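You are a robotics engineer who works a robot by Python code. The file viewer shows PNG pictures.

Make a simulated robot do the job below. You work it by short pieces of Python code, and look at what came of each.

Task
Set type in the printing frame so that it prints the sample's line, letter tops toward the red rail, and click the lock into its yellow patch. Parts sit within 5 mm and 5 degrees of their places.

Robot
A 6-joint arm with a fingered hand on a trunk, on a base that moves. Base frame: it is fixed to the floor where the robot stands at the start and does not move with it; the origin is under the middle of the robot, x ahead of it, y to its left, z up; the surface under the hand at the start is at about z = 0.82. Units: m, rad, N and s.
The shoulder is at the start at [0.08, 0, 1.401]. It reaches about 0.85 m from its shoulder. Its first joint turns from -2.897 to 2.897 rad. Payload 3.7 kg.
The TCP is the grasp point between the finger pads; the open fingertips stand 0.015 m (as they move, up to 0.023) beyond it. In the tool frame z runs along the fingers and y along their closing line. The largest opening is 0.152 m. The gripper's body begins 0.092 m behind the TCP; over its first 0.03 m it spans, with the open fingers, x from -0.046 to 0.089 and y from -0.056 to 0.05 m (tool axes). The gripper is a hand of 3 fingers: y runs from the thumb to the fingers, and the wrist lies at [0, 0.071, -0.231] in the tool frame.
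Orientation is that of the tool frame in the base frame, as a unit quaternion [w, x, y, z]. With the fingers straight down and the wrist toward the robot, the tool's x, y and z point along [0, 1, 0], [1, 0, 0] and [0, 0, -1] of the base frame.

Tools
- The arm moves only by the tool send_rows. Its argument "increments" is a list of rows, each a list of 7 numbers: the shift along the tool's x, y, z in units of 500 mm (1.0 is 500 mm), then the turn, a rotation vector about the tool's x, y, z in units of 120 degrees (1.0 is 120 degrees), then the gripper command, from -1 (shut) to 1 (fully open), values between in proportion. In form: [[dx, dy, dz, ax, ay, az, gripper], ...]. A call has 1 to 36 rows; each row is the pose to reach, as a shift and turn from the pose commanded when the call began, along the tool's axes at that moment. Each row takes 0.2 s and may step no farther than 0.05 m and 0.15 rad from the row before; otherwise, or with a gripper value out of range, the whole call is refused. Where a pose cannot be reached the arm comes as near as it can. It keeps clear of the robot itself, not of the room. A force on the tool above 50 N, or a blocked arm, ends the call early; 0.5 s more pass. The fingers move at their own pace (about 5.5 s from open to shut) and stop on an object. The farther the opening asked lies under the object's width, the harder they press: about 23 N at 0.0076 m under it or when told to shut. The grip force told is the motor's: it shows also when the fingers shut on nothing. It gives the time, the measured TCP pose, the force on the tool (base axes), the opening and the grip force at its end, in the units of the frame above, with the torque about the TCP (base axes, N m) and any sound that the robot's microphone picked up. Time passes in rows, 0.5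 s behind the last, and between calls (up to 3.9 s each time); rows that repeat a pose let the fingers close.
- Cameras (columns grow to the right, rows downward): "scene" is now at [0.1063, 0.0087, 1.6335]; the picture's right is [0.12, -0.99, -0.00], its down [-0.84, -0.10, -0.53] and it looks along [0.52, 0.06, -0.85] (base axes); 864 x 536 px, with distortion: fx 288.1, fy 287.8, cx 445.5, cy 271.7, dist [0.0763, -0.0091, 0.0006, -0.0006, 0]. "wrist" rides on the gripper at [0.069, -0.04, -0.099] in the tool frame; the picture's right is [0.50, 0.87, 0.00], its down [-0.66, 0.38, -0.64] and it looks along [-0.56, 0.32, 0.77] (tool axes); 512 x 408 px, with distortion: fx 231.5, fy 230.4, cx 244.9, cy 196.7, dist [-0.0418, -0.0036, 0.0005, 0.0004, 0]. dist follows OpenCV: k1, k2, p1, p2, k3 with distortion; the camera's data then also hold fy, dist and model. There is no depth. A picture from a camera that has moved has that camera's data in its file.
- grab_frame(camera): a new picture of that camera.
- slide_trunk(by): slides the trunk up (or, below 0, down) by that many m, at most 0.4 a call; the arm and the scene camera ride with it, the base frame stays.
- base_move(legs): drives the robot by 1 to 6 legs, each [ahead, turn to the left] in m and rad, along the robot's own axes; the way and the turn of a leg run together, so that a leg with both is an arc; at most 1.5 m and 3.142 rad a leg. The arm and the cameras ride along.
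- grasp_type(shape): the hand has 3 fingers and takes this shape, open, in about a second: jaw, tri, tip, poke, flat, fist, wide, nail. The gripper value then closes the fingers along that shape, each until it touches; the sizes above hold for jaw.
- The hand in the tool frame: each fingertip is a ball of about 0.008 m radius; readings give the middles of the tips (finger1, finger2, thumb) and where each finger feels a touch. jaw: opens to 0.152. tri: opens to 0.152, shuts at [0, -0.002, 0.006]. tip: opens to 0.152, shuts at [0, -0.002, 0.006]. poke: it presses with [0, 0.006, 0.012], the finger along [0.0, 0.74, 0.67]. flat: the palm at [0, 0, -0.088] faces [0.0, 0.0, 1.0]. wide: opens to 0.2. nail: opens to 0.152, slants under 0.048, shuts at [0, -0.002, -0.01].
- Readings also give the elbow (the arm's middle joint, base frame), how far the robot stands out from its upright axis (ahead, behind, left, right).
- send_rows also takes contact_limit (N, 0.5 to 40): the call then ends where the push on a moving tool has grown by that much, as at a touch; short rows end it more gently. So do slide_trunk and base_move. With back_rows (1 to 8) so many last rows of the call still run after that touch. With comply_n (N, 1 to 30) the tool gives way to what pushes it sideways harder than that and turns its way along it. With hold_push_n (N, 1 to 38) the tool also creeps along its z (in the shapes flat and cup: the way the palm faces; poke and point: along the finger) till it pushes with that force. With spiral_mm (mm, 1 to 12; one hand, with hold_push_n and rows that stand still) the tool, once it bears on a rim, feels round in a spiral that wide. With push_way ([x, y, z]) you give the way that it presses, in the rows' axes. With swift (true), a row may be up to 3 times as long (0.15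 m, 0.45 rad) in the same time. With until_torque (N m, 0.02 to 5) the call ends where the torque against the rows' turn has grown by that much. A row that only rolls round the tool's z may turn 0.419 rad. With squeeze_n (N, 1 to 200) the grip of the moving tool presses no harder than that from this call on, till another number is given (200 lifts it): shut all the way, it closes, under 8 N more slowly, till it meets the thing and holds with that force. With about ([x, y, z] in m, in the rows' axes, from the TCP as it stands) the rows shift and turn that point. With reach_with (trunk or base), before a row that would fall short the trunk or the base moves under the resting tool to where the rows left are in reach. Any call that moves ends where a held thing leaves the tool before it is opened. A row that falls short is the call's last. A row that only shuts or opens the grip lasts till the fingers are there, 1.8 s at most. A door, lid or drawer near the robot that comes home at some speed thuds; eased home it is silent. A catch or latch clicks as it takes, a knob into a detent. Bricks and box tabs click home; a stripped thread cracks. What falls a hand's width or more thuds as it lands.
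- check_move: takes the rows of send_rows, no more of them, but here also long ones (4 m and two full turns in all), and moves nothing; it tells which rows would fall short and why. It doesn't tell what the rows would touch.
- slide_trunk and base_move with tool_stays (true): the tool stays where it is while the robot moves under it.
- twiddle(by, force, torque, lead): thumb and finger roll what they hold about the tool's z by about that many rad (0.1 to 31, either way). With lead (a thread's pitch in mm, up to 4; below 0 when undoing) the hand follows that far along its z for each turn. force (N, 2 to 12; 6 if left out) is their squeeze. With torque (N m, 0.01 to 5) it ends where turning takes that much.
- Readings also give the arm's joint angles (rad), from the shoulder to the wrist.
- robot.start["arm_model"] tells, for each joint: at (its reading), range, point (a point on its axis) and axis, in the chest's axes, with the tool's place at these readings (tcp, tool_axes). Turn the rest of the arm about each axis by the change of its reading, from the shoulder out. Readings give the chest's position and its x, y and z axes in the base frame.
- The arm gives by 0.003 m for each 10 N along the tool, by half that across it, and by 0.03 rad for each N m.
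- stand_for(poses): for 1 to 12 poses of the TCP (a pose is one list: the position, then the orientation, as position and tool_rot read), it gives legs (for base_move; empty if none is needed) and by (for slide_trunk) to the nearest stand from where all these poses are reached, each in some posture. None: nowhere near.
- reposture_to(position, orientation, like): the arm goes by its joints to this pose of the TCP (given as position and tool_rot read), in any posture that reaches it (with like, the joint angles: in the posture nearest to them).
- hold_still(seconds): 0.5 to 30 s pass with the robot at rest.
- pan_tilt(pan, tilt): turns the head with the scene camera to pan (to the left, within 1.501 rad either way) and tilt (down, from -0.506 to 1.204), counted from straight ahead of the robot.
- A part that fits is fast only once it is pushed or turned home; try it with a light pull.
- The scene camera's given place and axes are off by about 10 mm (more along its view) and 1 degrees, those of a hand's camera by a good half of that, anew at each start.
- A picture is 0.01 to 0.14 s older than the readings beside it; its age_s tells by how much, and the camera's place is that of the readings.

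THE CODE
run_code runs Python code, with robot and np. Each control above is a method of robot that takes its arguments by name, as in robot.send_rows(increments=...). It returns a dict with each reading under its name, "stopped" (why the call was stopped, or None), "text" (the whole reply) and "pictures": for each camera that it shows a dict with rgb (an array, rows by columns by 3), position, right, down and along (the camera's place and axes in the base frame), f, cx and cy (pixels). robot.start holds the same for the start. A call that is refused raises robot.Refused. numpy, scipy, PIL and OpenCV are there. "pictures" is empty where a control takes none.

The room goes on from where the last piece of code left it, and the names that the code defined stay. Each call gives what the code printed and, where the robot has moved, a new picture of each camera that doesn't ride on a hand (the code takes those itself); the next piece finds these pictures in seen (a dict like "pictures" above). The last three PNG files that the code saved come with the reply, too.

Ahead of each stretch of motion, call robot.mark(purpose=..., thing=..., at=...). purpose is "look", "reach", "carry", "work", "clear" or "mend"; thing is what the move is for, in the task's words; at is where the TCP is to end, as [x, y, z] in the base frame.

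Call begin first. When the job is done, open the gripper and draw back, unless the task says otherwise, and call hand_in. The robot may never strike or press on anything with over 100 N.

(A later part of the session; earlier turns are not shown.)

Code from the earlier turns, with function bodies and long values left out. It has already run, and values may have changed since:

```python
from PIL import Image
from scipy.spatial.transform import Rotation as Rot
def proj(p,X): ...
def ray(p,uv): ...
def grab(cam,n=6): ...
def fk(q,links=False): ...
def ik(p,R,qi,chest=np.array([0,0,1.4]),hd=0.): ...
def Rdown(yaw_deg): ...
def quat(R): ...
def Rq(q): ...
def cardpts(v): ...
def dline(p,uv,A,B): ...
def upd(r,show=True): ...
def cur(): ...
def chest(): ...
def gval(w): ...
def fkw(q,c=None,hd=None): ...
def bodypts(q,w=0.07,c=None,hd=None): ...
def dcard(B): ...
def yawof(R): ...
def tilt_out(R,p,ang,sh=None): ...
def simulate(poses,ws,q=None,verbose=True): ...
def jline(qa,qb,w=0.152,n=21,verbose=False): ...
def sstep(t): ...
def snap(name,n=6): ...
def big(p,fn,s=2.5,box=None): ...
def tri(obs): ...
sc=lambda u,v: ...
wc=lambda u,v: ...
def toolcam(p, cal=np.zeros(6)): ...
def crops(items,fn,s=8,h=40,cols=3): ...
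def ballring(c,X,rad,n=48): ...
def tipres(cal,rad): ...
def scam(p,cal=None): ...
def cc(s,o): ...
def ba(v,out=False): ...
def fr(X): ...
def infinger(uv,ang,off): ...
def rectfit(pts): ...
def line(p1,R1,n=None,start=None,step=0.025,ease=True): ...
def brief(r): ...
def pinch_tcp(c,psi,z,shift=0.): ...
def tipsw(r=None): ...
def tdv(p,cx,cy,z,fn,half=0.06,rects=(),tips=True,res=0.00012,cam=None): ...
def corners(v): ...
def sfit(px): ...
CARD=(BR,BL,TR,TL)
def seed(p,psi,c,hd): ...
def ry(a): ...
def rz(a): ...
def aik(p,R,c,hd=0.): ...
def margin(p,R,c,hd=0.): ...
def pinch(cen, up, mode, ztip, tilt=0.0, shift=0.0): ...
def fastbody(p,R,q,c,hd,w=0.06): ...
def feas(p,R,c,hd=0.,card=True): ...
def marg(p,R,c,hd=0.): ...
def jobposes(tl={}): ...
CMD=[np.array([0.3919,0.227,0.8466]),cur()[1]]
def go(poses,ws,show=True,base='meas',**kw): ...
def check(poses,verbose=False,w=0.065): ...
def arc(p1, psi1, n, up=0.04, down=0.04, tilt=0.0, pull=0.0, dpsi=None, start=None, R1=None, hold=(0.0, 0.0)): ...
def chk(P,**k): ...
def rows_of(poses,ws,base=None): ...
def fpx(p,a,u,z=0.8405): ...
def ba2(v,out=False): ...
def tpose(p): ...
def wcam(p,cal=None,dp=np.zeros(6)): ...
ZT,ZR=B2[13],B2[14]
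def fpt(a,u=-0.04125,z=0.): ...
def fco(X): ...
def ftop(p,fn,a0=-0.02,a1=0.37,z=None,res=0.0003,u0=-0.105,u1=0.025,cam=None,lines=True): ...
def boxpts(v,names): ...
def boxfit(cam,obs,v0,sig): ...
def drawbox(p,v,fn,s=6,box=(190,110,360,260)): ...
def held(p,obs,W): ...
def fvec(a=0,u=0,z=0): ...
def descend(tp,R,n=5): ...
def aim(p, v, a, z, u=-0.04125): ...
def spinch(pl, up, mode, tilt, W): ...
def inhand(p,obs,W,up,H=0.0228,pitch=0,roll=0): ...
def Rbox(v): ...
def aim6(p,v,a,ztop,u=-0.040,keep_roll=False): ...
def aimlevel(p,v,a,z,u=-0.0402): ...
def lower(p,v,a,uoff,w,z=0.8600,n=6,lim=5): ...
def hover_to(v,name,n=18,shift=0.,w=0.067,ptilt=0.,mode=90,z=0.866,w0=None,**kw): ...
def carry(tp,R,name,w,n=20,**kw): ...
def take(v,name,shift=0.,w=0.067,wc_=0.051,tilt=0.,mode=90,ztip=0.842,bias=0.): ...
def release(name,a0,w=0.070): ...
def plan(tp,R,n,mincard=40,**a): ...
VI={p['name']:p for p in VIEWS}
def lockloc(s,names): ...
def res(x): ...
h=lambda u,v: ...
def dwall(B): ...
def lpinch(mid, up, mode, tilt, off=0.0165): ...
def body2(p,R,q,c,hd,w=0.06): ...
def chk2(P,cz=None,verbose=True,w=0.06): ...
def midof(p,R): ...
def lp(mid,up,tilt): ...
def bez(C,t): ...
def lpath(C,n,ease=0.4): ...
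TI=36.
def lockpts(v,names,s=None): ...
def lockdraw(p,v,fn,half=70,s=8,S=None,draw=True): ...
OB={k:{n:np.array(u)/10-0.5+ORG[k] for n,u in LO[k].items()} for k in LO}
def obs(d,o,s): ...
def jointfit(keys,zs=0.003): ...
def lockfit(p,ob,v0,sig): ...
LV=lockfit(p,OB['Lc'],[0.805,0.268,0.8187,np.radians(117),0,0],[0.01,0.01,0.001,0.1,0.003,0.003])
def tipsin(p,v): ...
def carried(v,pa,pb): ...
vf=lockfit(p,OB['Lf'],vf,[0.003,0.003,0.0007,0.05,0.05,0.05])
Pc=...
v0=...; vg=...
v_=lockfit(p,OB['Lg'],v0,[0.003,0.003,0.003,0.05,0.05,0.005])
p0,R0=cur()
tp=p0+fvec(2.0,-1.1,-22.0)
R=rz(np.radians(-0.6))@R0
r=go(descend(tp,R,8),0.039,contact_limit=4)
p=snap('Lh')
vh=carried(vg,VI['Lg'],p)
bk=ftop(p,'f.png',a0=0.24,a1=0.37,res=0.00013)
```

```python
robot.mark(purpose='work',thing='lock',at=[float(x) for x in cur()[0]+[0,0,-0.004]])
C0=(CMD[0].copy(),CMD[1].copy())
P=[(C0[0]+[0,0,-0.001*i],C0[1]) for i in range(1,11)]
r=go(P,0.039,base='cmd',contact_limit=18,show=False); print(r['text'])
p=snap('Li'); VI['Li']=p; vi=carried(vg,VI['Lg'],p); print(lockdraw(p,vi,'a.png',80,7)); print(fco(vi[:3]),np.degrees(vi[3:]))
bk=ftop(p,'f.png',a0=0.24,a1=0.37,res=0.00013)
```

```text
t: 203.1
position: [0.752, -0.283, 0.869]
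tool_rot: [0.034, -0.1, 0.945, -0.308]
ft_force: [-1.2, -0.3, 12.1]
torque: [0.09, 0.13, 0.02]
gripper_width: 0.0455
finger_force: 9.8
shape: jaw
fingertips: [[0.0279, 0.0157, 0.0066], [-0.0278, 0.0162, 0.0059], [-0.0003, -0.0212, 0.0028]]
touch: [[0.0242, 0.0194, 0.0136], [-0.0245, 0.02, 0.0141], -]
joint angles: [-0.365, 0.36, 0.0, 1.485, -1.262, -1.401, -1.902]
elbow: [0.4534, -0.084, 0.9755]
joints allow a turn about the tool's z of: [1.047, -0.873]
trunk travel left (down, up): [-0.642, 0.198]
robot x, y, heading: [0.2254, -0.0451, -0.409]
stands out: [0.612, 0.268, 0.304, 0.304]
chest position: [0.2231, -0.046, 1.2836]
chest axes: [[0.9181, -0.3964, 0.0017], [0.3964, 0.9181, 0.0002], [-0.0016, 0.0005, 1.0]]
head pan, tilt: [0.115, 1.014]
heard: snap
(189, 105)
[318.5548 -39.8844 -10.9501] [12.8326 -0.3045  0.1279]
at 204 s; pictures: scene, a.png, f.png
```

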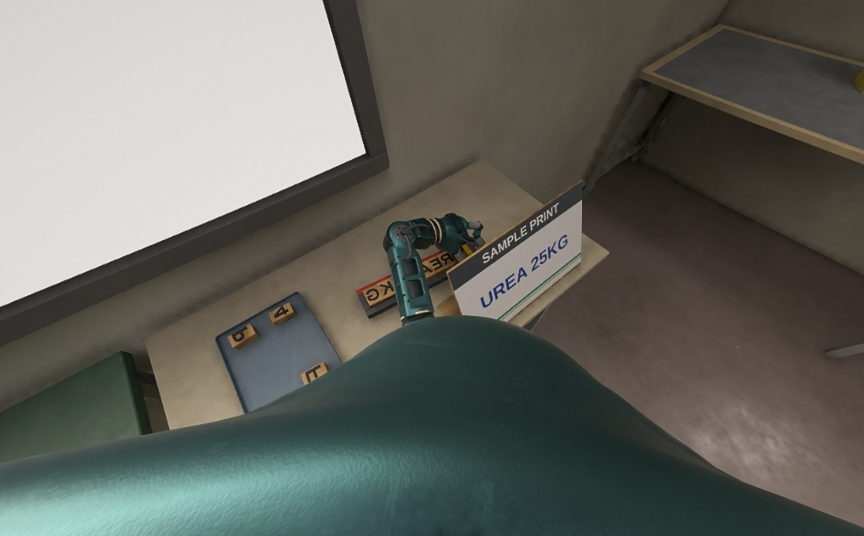

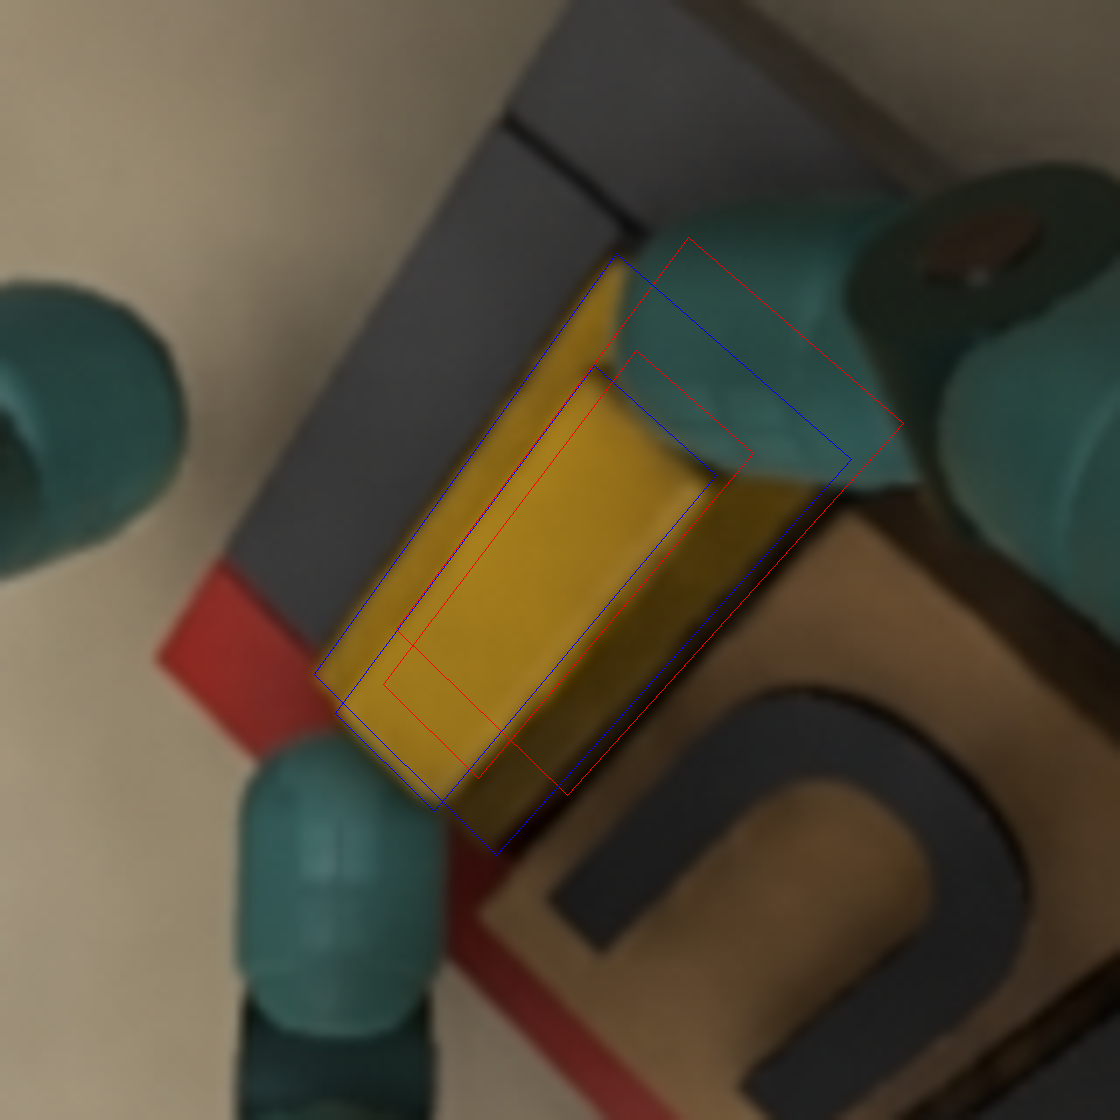

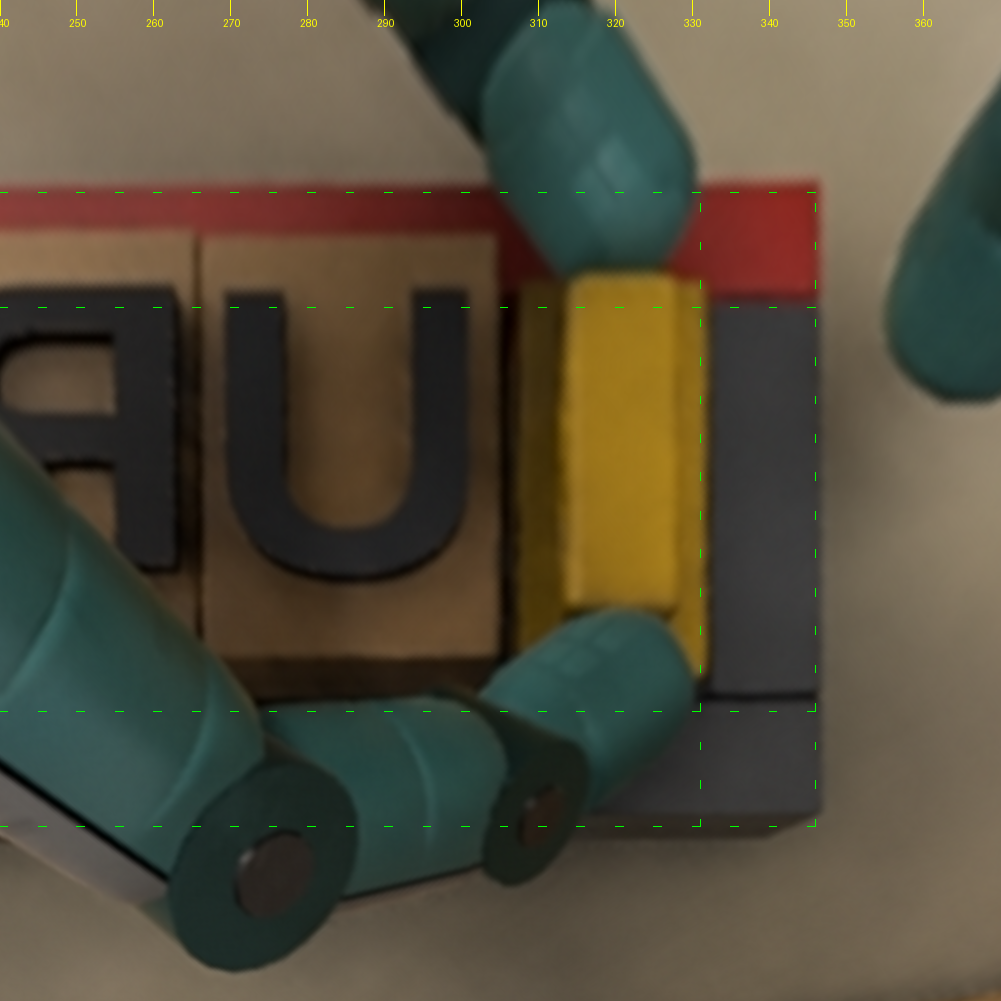

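```python
robot.mark(purpose='work',thing='lock',at=[float(x) for x in cur()[0]+[0,0,0.001]])
P=[(C0[0]+[0,0,dz],C0[1]) for dz in (-0.007,-0.0045,-0.003,-0.0017,-0.0017,-0.0017)]
r=go(P,0.039,base='cmd',show=False); print(r['text'])
p=snap('Lj'); VI['Lj']=p; vj=carried(vg,VI['Lg'],p); print(lockdraw(p,vj,'a.png',80,7)); print(fco(vj[:3]),np.degrees(vj[3:]))
```

```text
t: 205.4
position: [0.7521, -0.2831, 0.8693]
tool_rot: [0.033, -0.1, 0.947, -0.304]
ft_force: [-0.1, 0.0, -2.2]
mean force: [-0.3, 0.14, -1.67]
torque: [0.0, 0.01, 0.0]
gripper_width: 0.0451
finger_force: 10.0
shape: jaw
fingertips: [[0.0279, 0.0157, 0.0066], [-0.0278, 0.0162, 0.0059], [-0.0003, -0.0212, 0.0028]]
touch: [[0.0246, 0.02, 0.0137], [-0.0255, 0.0205, 0.0142], -]
joint angles: [-0.365, 0.356, 0.0, 1.497, -1.255, -1.405, -1.913]
elbow: [0.4493, -0.0837, 0.9761]
joints allow a turn about the tool's z of: [1.047, -0.873]
trunk travel left (down, up): [-0.642, 0.198]
robot x, y, heading: [0.2254, -0.0451, -0.407]
stands out: [0.612, 0.268, 0.304, 0.304]
chest position: [0.2254, -0.0448, 1.2843]
chest axes: [[0.9182, -0.3962, -0.0003], [0.3962, 0.9182, -0.0001], [0.0003, -0.0001, 1.0]]
head pan, tilt: [0.115, 1.014]
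(189, 105)
[317.8288 -39.4793  -9.5706] [12.8351  0.0542  0.2183]
at 206 s; pictures: scene, a.png
```

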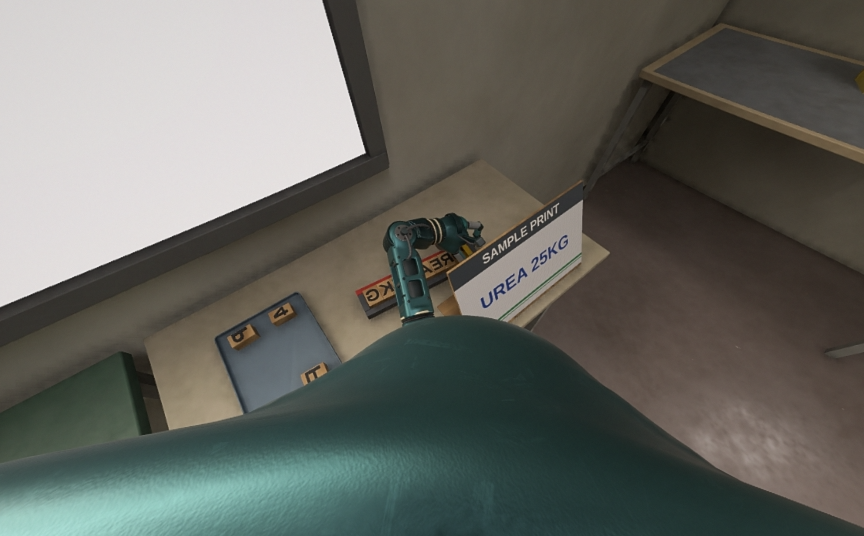

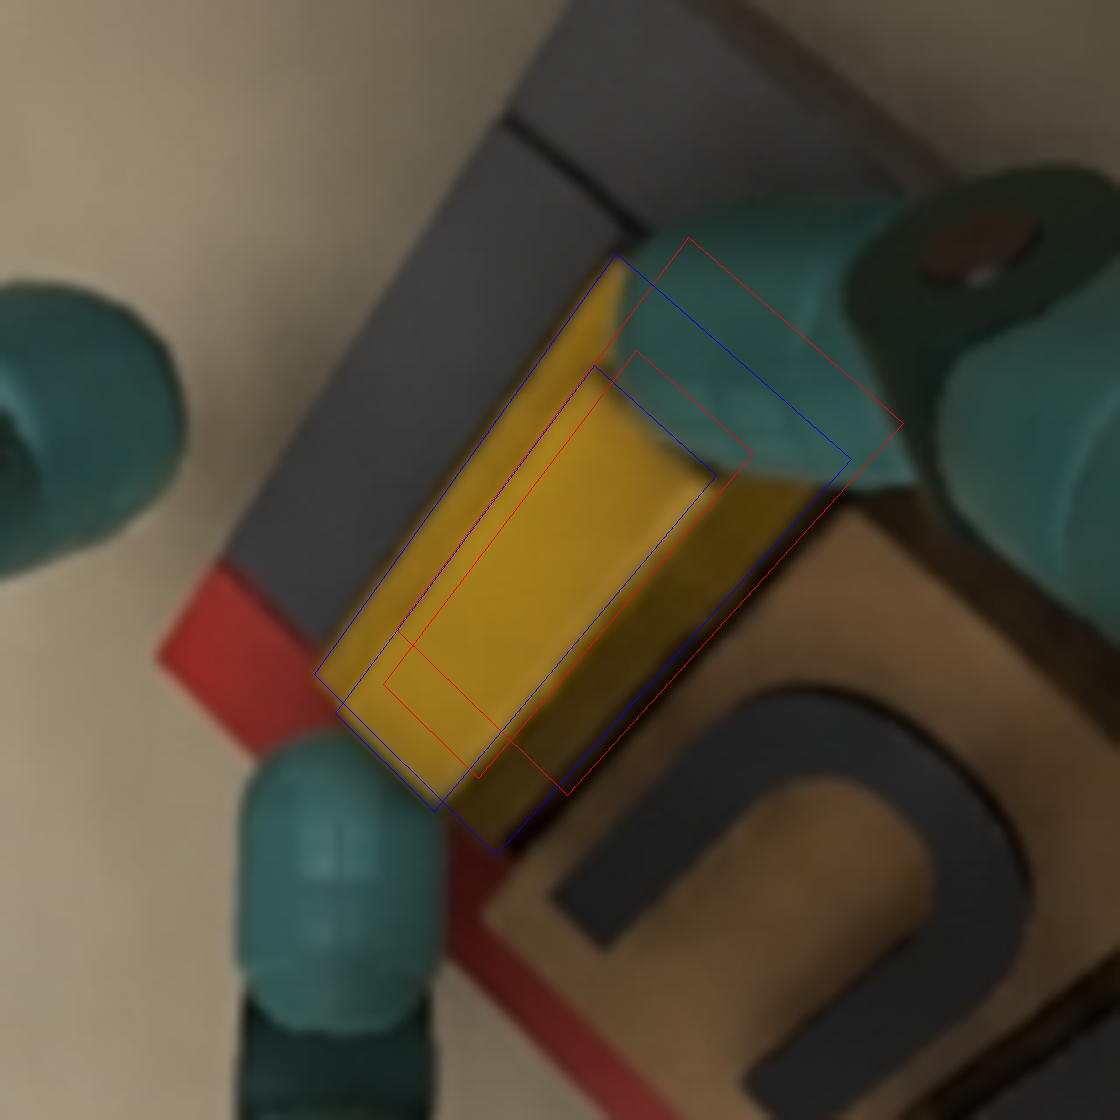

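```python
P=[(C0[0]+[0,0,dz],C0[1]) for dz in (0.0002,0.0002,0.0002)]
r=go(P,0.039,base='cmd',show=False); print(r['text'])
p=snap('Lk'); VI['Lk']=p; vk=carried(vg,VI['Lg'],p); print(lockdraw(p,vk,'a.png',80,7)); print(fco(vk[:3]),np.degrees(vk[3:]))
```

```text
t: 208.9
position: [0.7521, -0.283, 0.8702]
tool_rot: [0.032, -0.101, 0.947, -0.304]
ft_force: [0.3, 2.0, -6.1]
mean force: [-0.53, 1.68, -5.94]
torque: [0.0, 0.0, 0.01]
gripper_width: 0.0453
finger_force: 10.3
shape: jaw
fingertips: [[0.0279, 0.0157, 0.0066], [-0.0278, 0.0162, 0.0059], [-0.0003, -0.0212, 0.0028]]
touch: [[0.0248, 0.0194, 0.0148], [-0.0252, 0.0202, 0.015], -]
joint angles: [-0.365, 0.358, 0.0, 1.501, -1.255, -1.405, -1.916]
elbow: [0.4493, -0.0837, 0.9761]
joints allow a turn about the tool's z of: [1.047, -0.873]
trunk travel left (down, up): [-0.642, 0.198]
robot x, y, heading: [0.2254, -0.0451, -0.407]
stands out: [0.612, 0.268, 0.304, 0.304]
chest position: [0.2258, -0.0448, 1.2843]
chest axes: [[0.9181, -0.3963, -0.0007], [0.3963, 0.9181, -0.0002], [0.0007, -0.0001, 1.0]]
head pan, tilt: [0.115, 1.014]
(189, 105)
[318.7325 -39.6263  -9.1417] [12.8515  0.0825  0.3446]
at 209 s; pictures: scene, a.png
```

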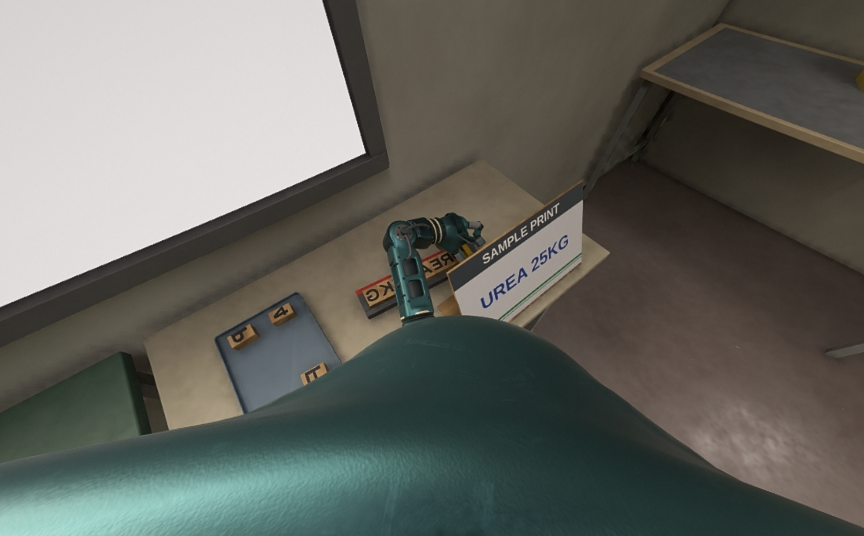

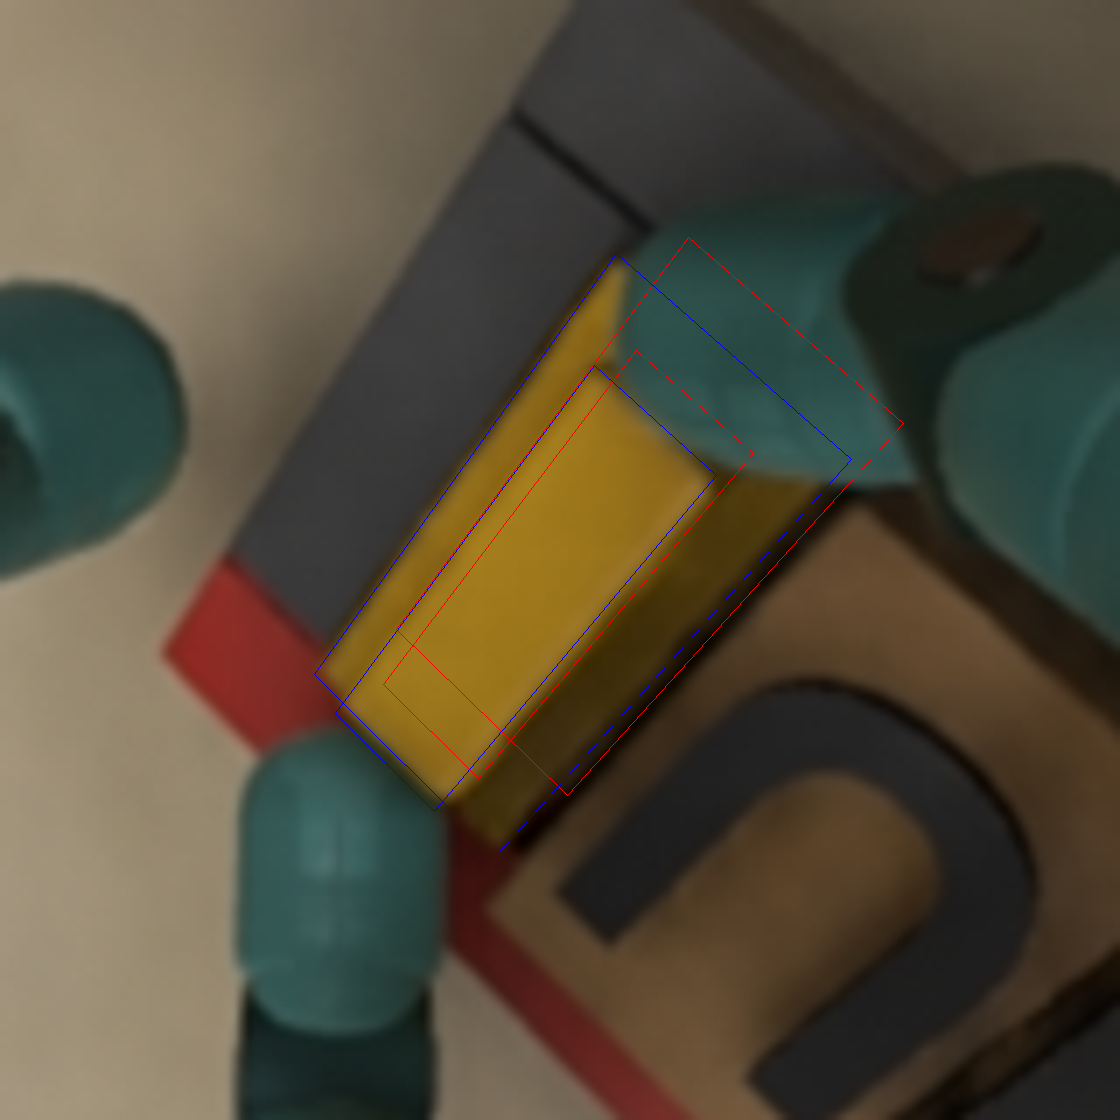

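```python
m1=midof(*CMD); u1=yawof(CMD[1])-90; END=np.r_[0.68,0.06,0.97,28,26]
Pe=lpath([np.r_[m1,u1,TI],np.r_[m1+fvec(-5,0,45),u1,TI],np.r_[m1+fvec(-40,0,85),u1,TI],np.r_[0.71,-0.08,0.965,18,32],END],15)
chk2(Pe,w=0.08); print(u1,lp(m1,u1,TI)[0]-CMD[0],np.degrees(Rot.from_matrix(lp(m1,u1,TI)[1]@CMD[1].T).as_rotvec()))
robot.mark(purpose='clear',thing='lock',at=[float(x) for x in Pe[-1][0]])
r=go([tuple(CMD)],0.060,base='cmd',show=False); print(r['text'])
p=snap('Ll'); VI['Ll']=p; bk=ftop(p,'f.png',a0=0.24,a1=0.37,res=0.00013,z=ZR+0.005)
if not r['stopped'] and not any(t is not None for t in (r.get('touch') or [])):
    r=go(Pe,[0.060]*4+[0.090]*11,base='cmd',show=False); print(r['text'])
    p2=snap('end'); VI['end']=p2; big(p2,'w.png',2.5)
    S5=grab('scene',8); big(S5,'s.png',4,(190,160,620,430))
```

```text
[ 0.751 -0.282  0.884] [-0.37  0.36  1.54 -1.25 -1.42 -1.96] sl 122 wall 203(15) card 36 armlow 0.917
[ 0.751 -0.28   0.893] [-0.37  0.36  1.57 -1.25 -1.44 -1.99] sl 128 wall 202(15) card 37 armlow 0.918
[ 0.749 -0.274  0.904] [-0.38  0.37  1.61 -1.25 -1.46 -2.02] sl 134 wall 202(15) card 37 armlow 0.918
[ 0.748 -0.266  0.915] [-0.4   0.37  1.65 -1.25 -1.49 -2.06] sl 142 wall 203(15) card 33 armlow 0.919
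[ 0.745 -0.253  0.926] [-0.43  0.37  1.69 -1.26 -1.52 -2.1 ] sl 151 wall 200(36) card 32 armlow 0.919
[ 0.741 -0.235  0.937] [-0.47  0.37  1.74 -1.27 -1.57 -2.13] sl 160 wall 196(36) card 34 armlow 0.919
[ 0.737 -0.212  0.947] [-0.53  0.37  1.79 -1.28 -1.62 -2.17] sl 170 wall 192(36) card 38 armlow 0.920
[ 0.731 -0.184  0.956] [-0.6   0.38  1.83 -1.3  -1.68 -2.2 ] sl 179 wall 188(36) card 45 armlow 0.920
[ 0.725 -0.151  0.963] [-0.68  0.39  1.86 -1.33 -1.74 -2.23] sl 186 wall 183(36) card 52 armlow 0.921
[ 0.718 -0.115  0.97 ] [-0.76  0.4   1.88 -1.35 -1.8  -2.25] sl 191 wall 178(36) card 62 armlow 0.923
[ 0.71  -0.077  0.974] [-0.85  0.42  1.89 -1.38 -1.86 -2.26] sl 193 wall 173(36) card 80 armlow 0.926
[ 0.703 -0.04   0.978] [-0.94  0.44  1.89 -1.4  -1.91 -2.27] sl 191 wall 169(36) card 104 armlow 0.930
[ 0.696 -0.006  0.98 ] [-1.01  0.46  1.87 -1.41 -1.96 -2.26] sl 187 wall 164(36) card 129 armlow 0.935
[0.69  0.025 0.982] [-1.08  0.49  1.85 -1.41 -1.99 -2.26] sl 182 wall 161(36) card 153 armlow 0.939
[0.685 0.05  0.983] [-1.13  0.51  1.82 -1.4  -2.02 -2.24] sl 177 wall 158(36) card 172 armlow 0.944
12.029222615015627 [0. 0. 0.] [-0.0017  0.0037 -0.0029]
t: 210.8
position: [0.752, -0.2829, 0.8703]
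tool_rot: [0.033, -0.101, 0.947, -0.305]
ft_force: [0.6, -0.1, -0.1]
mean force: [-0.07, 0.03, -0.39]
torque: [0.0, 0.01, 0.0]
gripper_width: 0.059
finger_force: 0.0
shape: jaw
fingertips: [[0.0334, 0.0193, 0.006], [-0.0329, 0.0193, 0.0065], [-0.0002, -0.0379, 0.0048]]
joint angles: [-0.365, 0.358, 0.0, 1.497, -1.257, -1.405, -1.913]
elbow: [0.4497, -0.085, 0.9743]
joints allow a turn about the tool's z of: [1.047, -0.873]
trunk travel left (down, up): [-0.644, 0.196]
robot x, y, heading: [0.2254, -0.0451, -0.407]
stands out: [0.614, 0.268, 0.304, 0.304]
chest position: [0.2251, -0.0447, 1.2843]
chest axes: [[0.9181, -0.3963, 0.0], [0.3963, 0.9181, -0.0001], [0.0001, 0.0, 1.0]]
head pan, tilt: [0.115, 1.014]
t: 214.3
position: [0.6847, 0.0493, 0.981]
tool_rot: [0.056, -0.238, 0.945, -0.218]
ft_force: [-0.2, 0.2, 0.2]
torque: [-0.02, -0.01, 0.0]
gripper_width: 0.0892
finger_force: 0.0
shape: jaw
fingertips: [[0.0465, 0.026, 0.0059], [-0.0461, 0.0256, 0.0064], [-0.0002, -0.0528, 0.006]]
joint angles: [-1.127, 0.506, 0.0, 1.824, -1.398, -2.011, -2.241]
elbow: [0.4465, 0.0519, 0.9995]
joints allow a turn about the tool's z of: [0.0, -0.873]
trunk travel left (down, up): [-0.644, 0.196]
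robot x, y, heading: [0.2255, -0.0451, -0.407]
stands out: [0.438, 0.268, 0.432, 0.304]
chest position: [0.2252, -0.0449, 1.2843]
chest axes: [[0.9181, -0.3963, -0.0002], [0.3963, 0.9181, 0.0001], [0.0002, -0.0001, 1.0]]
head pan, tilt: [0.115, 1.014]
at 214 s; pictures: scene, f.png, w.png, s.png
```

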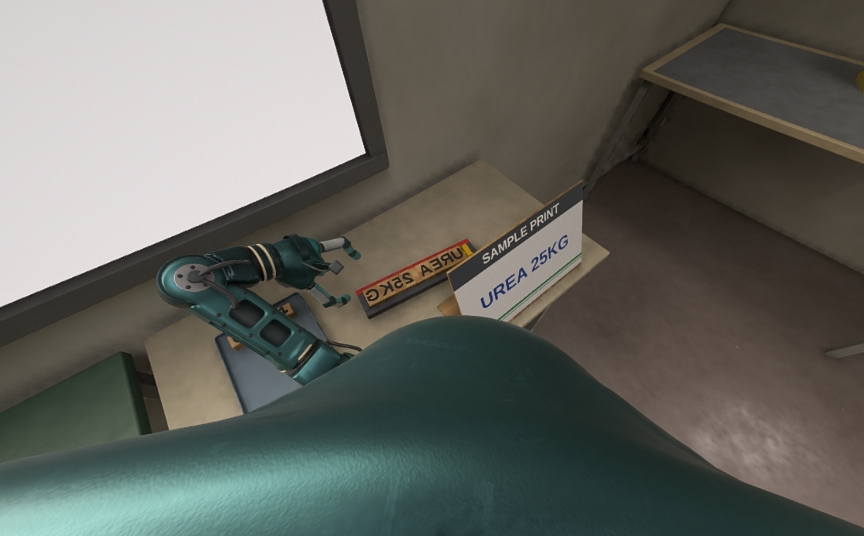

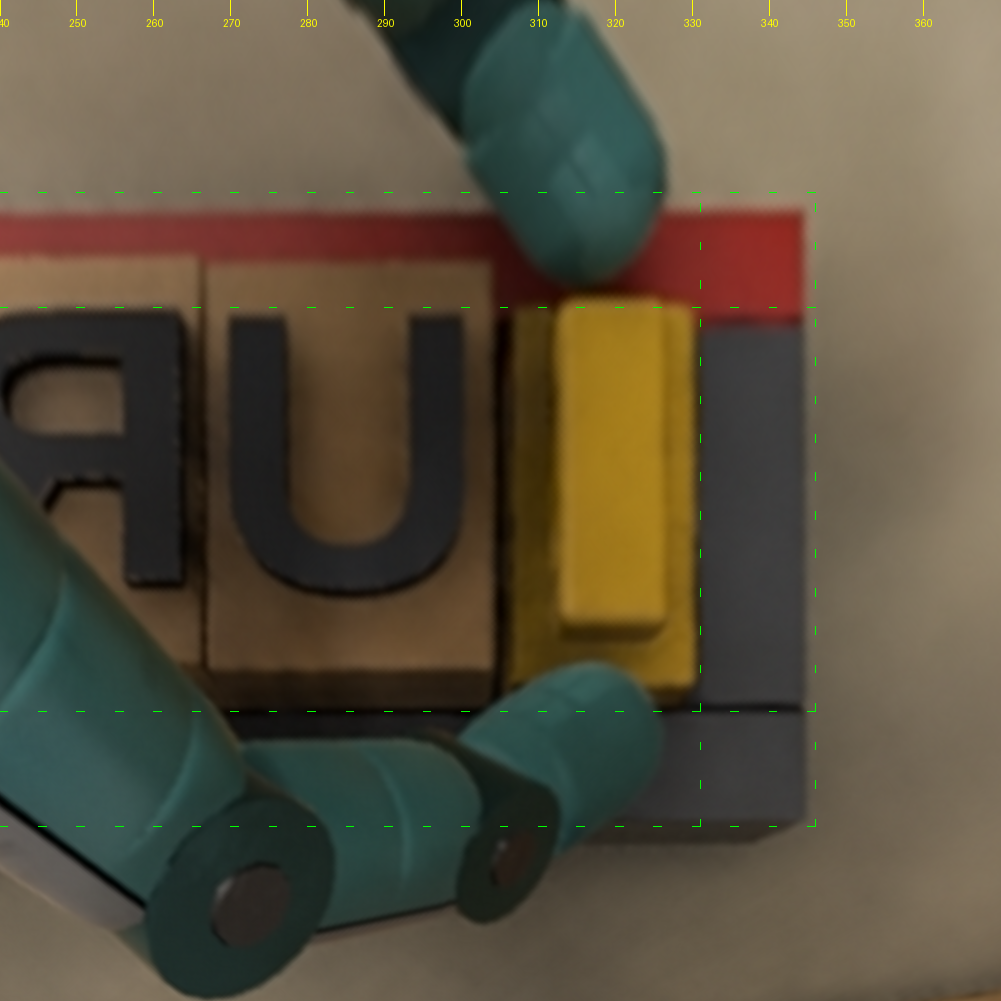

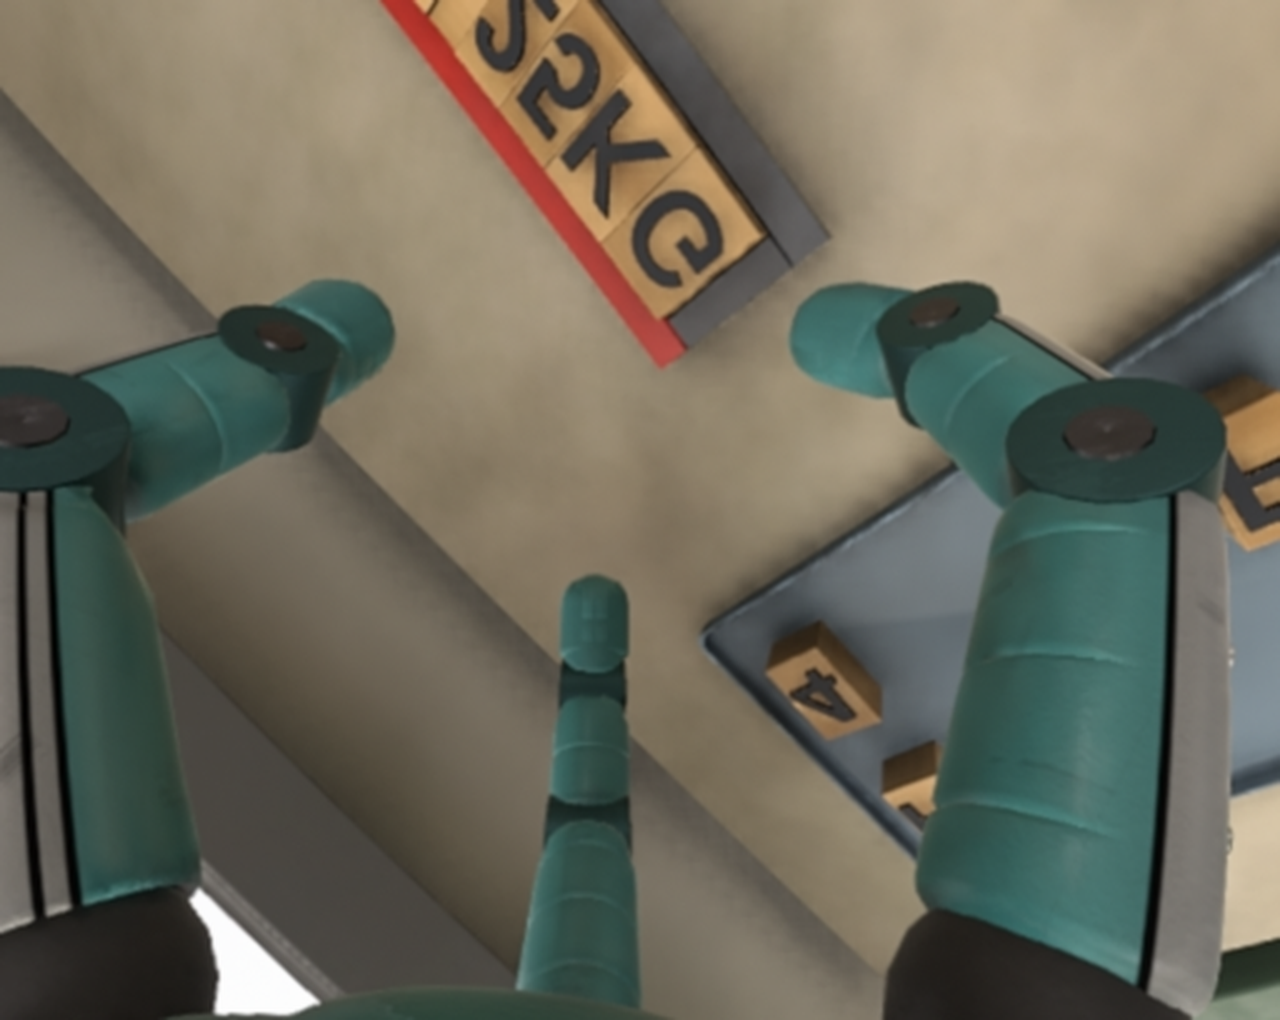

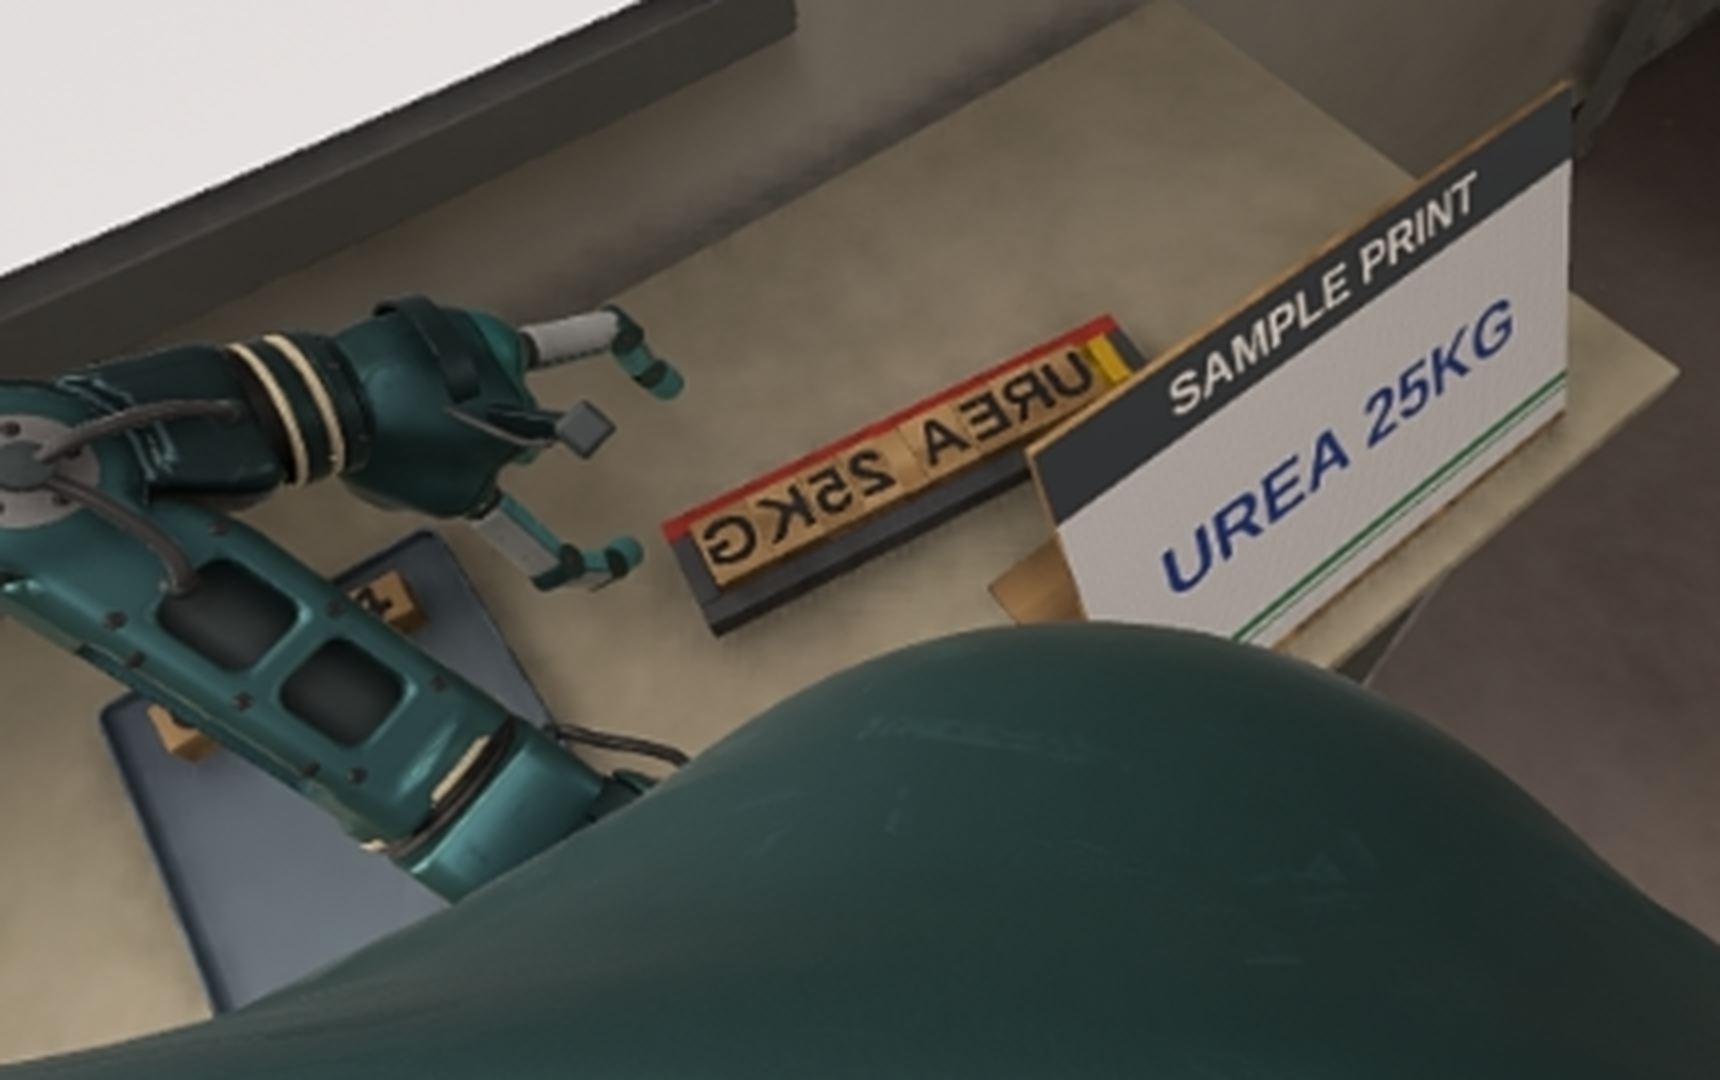

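```python
ftop(S5,'f.png',cam=scam(S5),z=ZR+0.013,lines=False)
im=np.array(Image.open('f.png')); Image.fromarray(np.clip(np.vstack([im,im[30:,::-1]])*1.6,0,255).astype(np.uint8)).save('f.png')
print('card corners now',[proj(scam(S5),x).round(1) for x in CARD[2:]], 'seen',(190+1570/4,160+80/4),(190+1025/4,160+450/4))
```

```text
card corners now [array([583.4, 180.3]), array([446.2, 271.6])] seen (582.5, 180.0) (446.25, 272.5)
at 214 s; pictures: f.png
```

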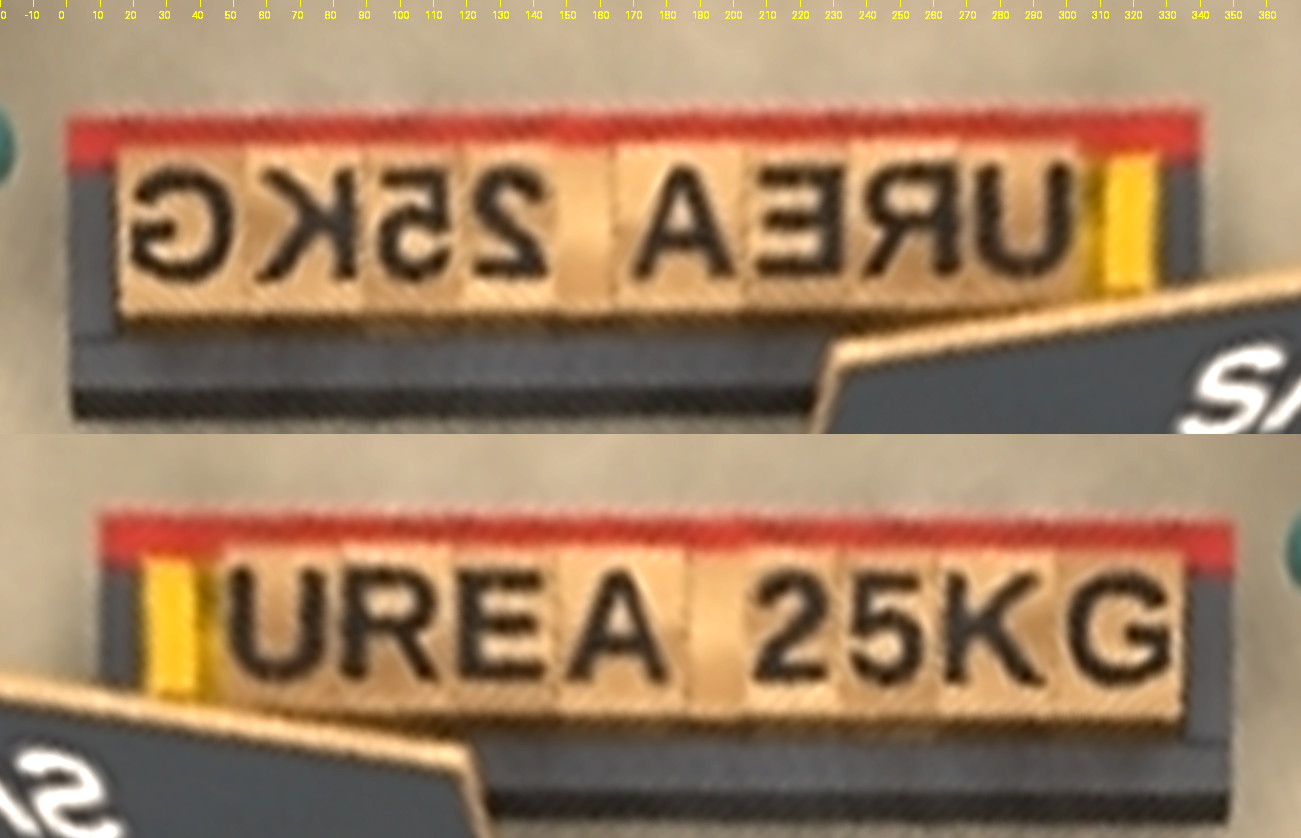

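Request:
hand_in()

```text
Handed in.
```

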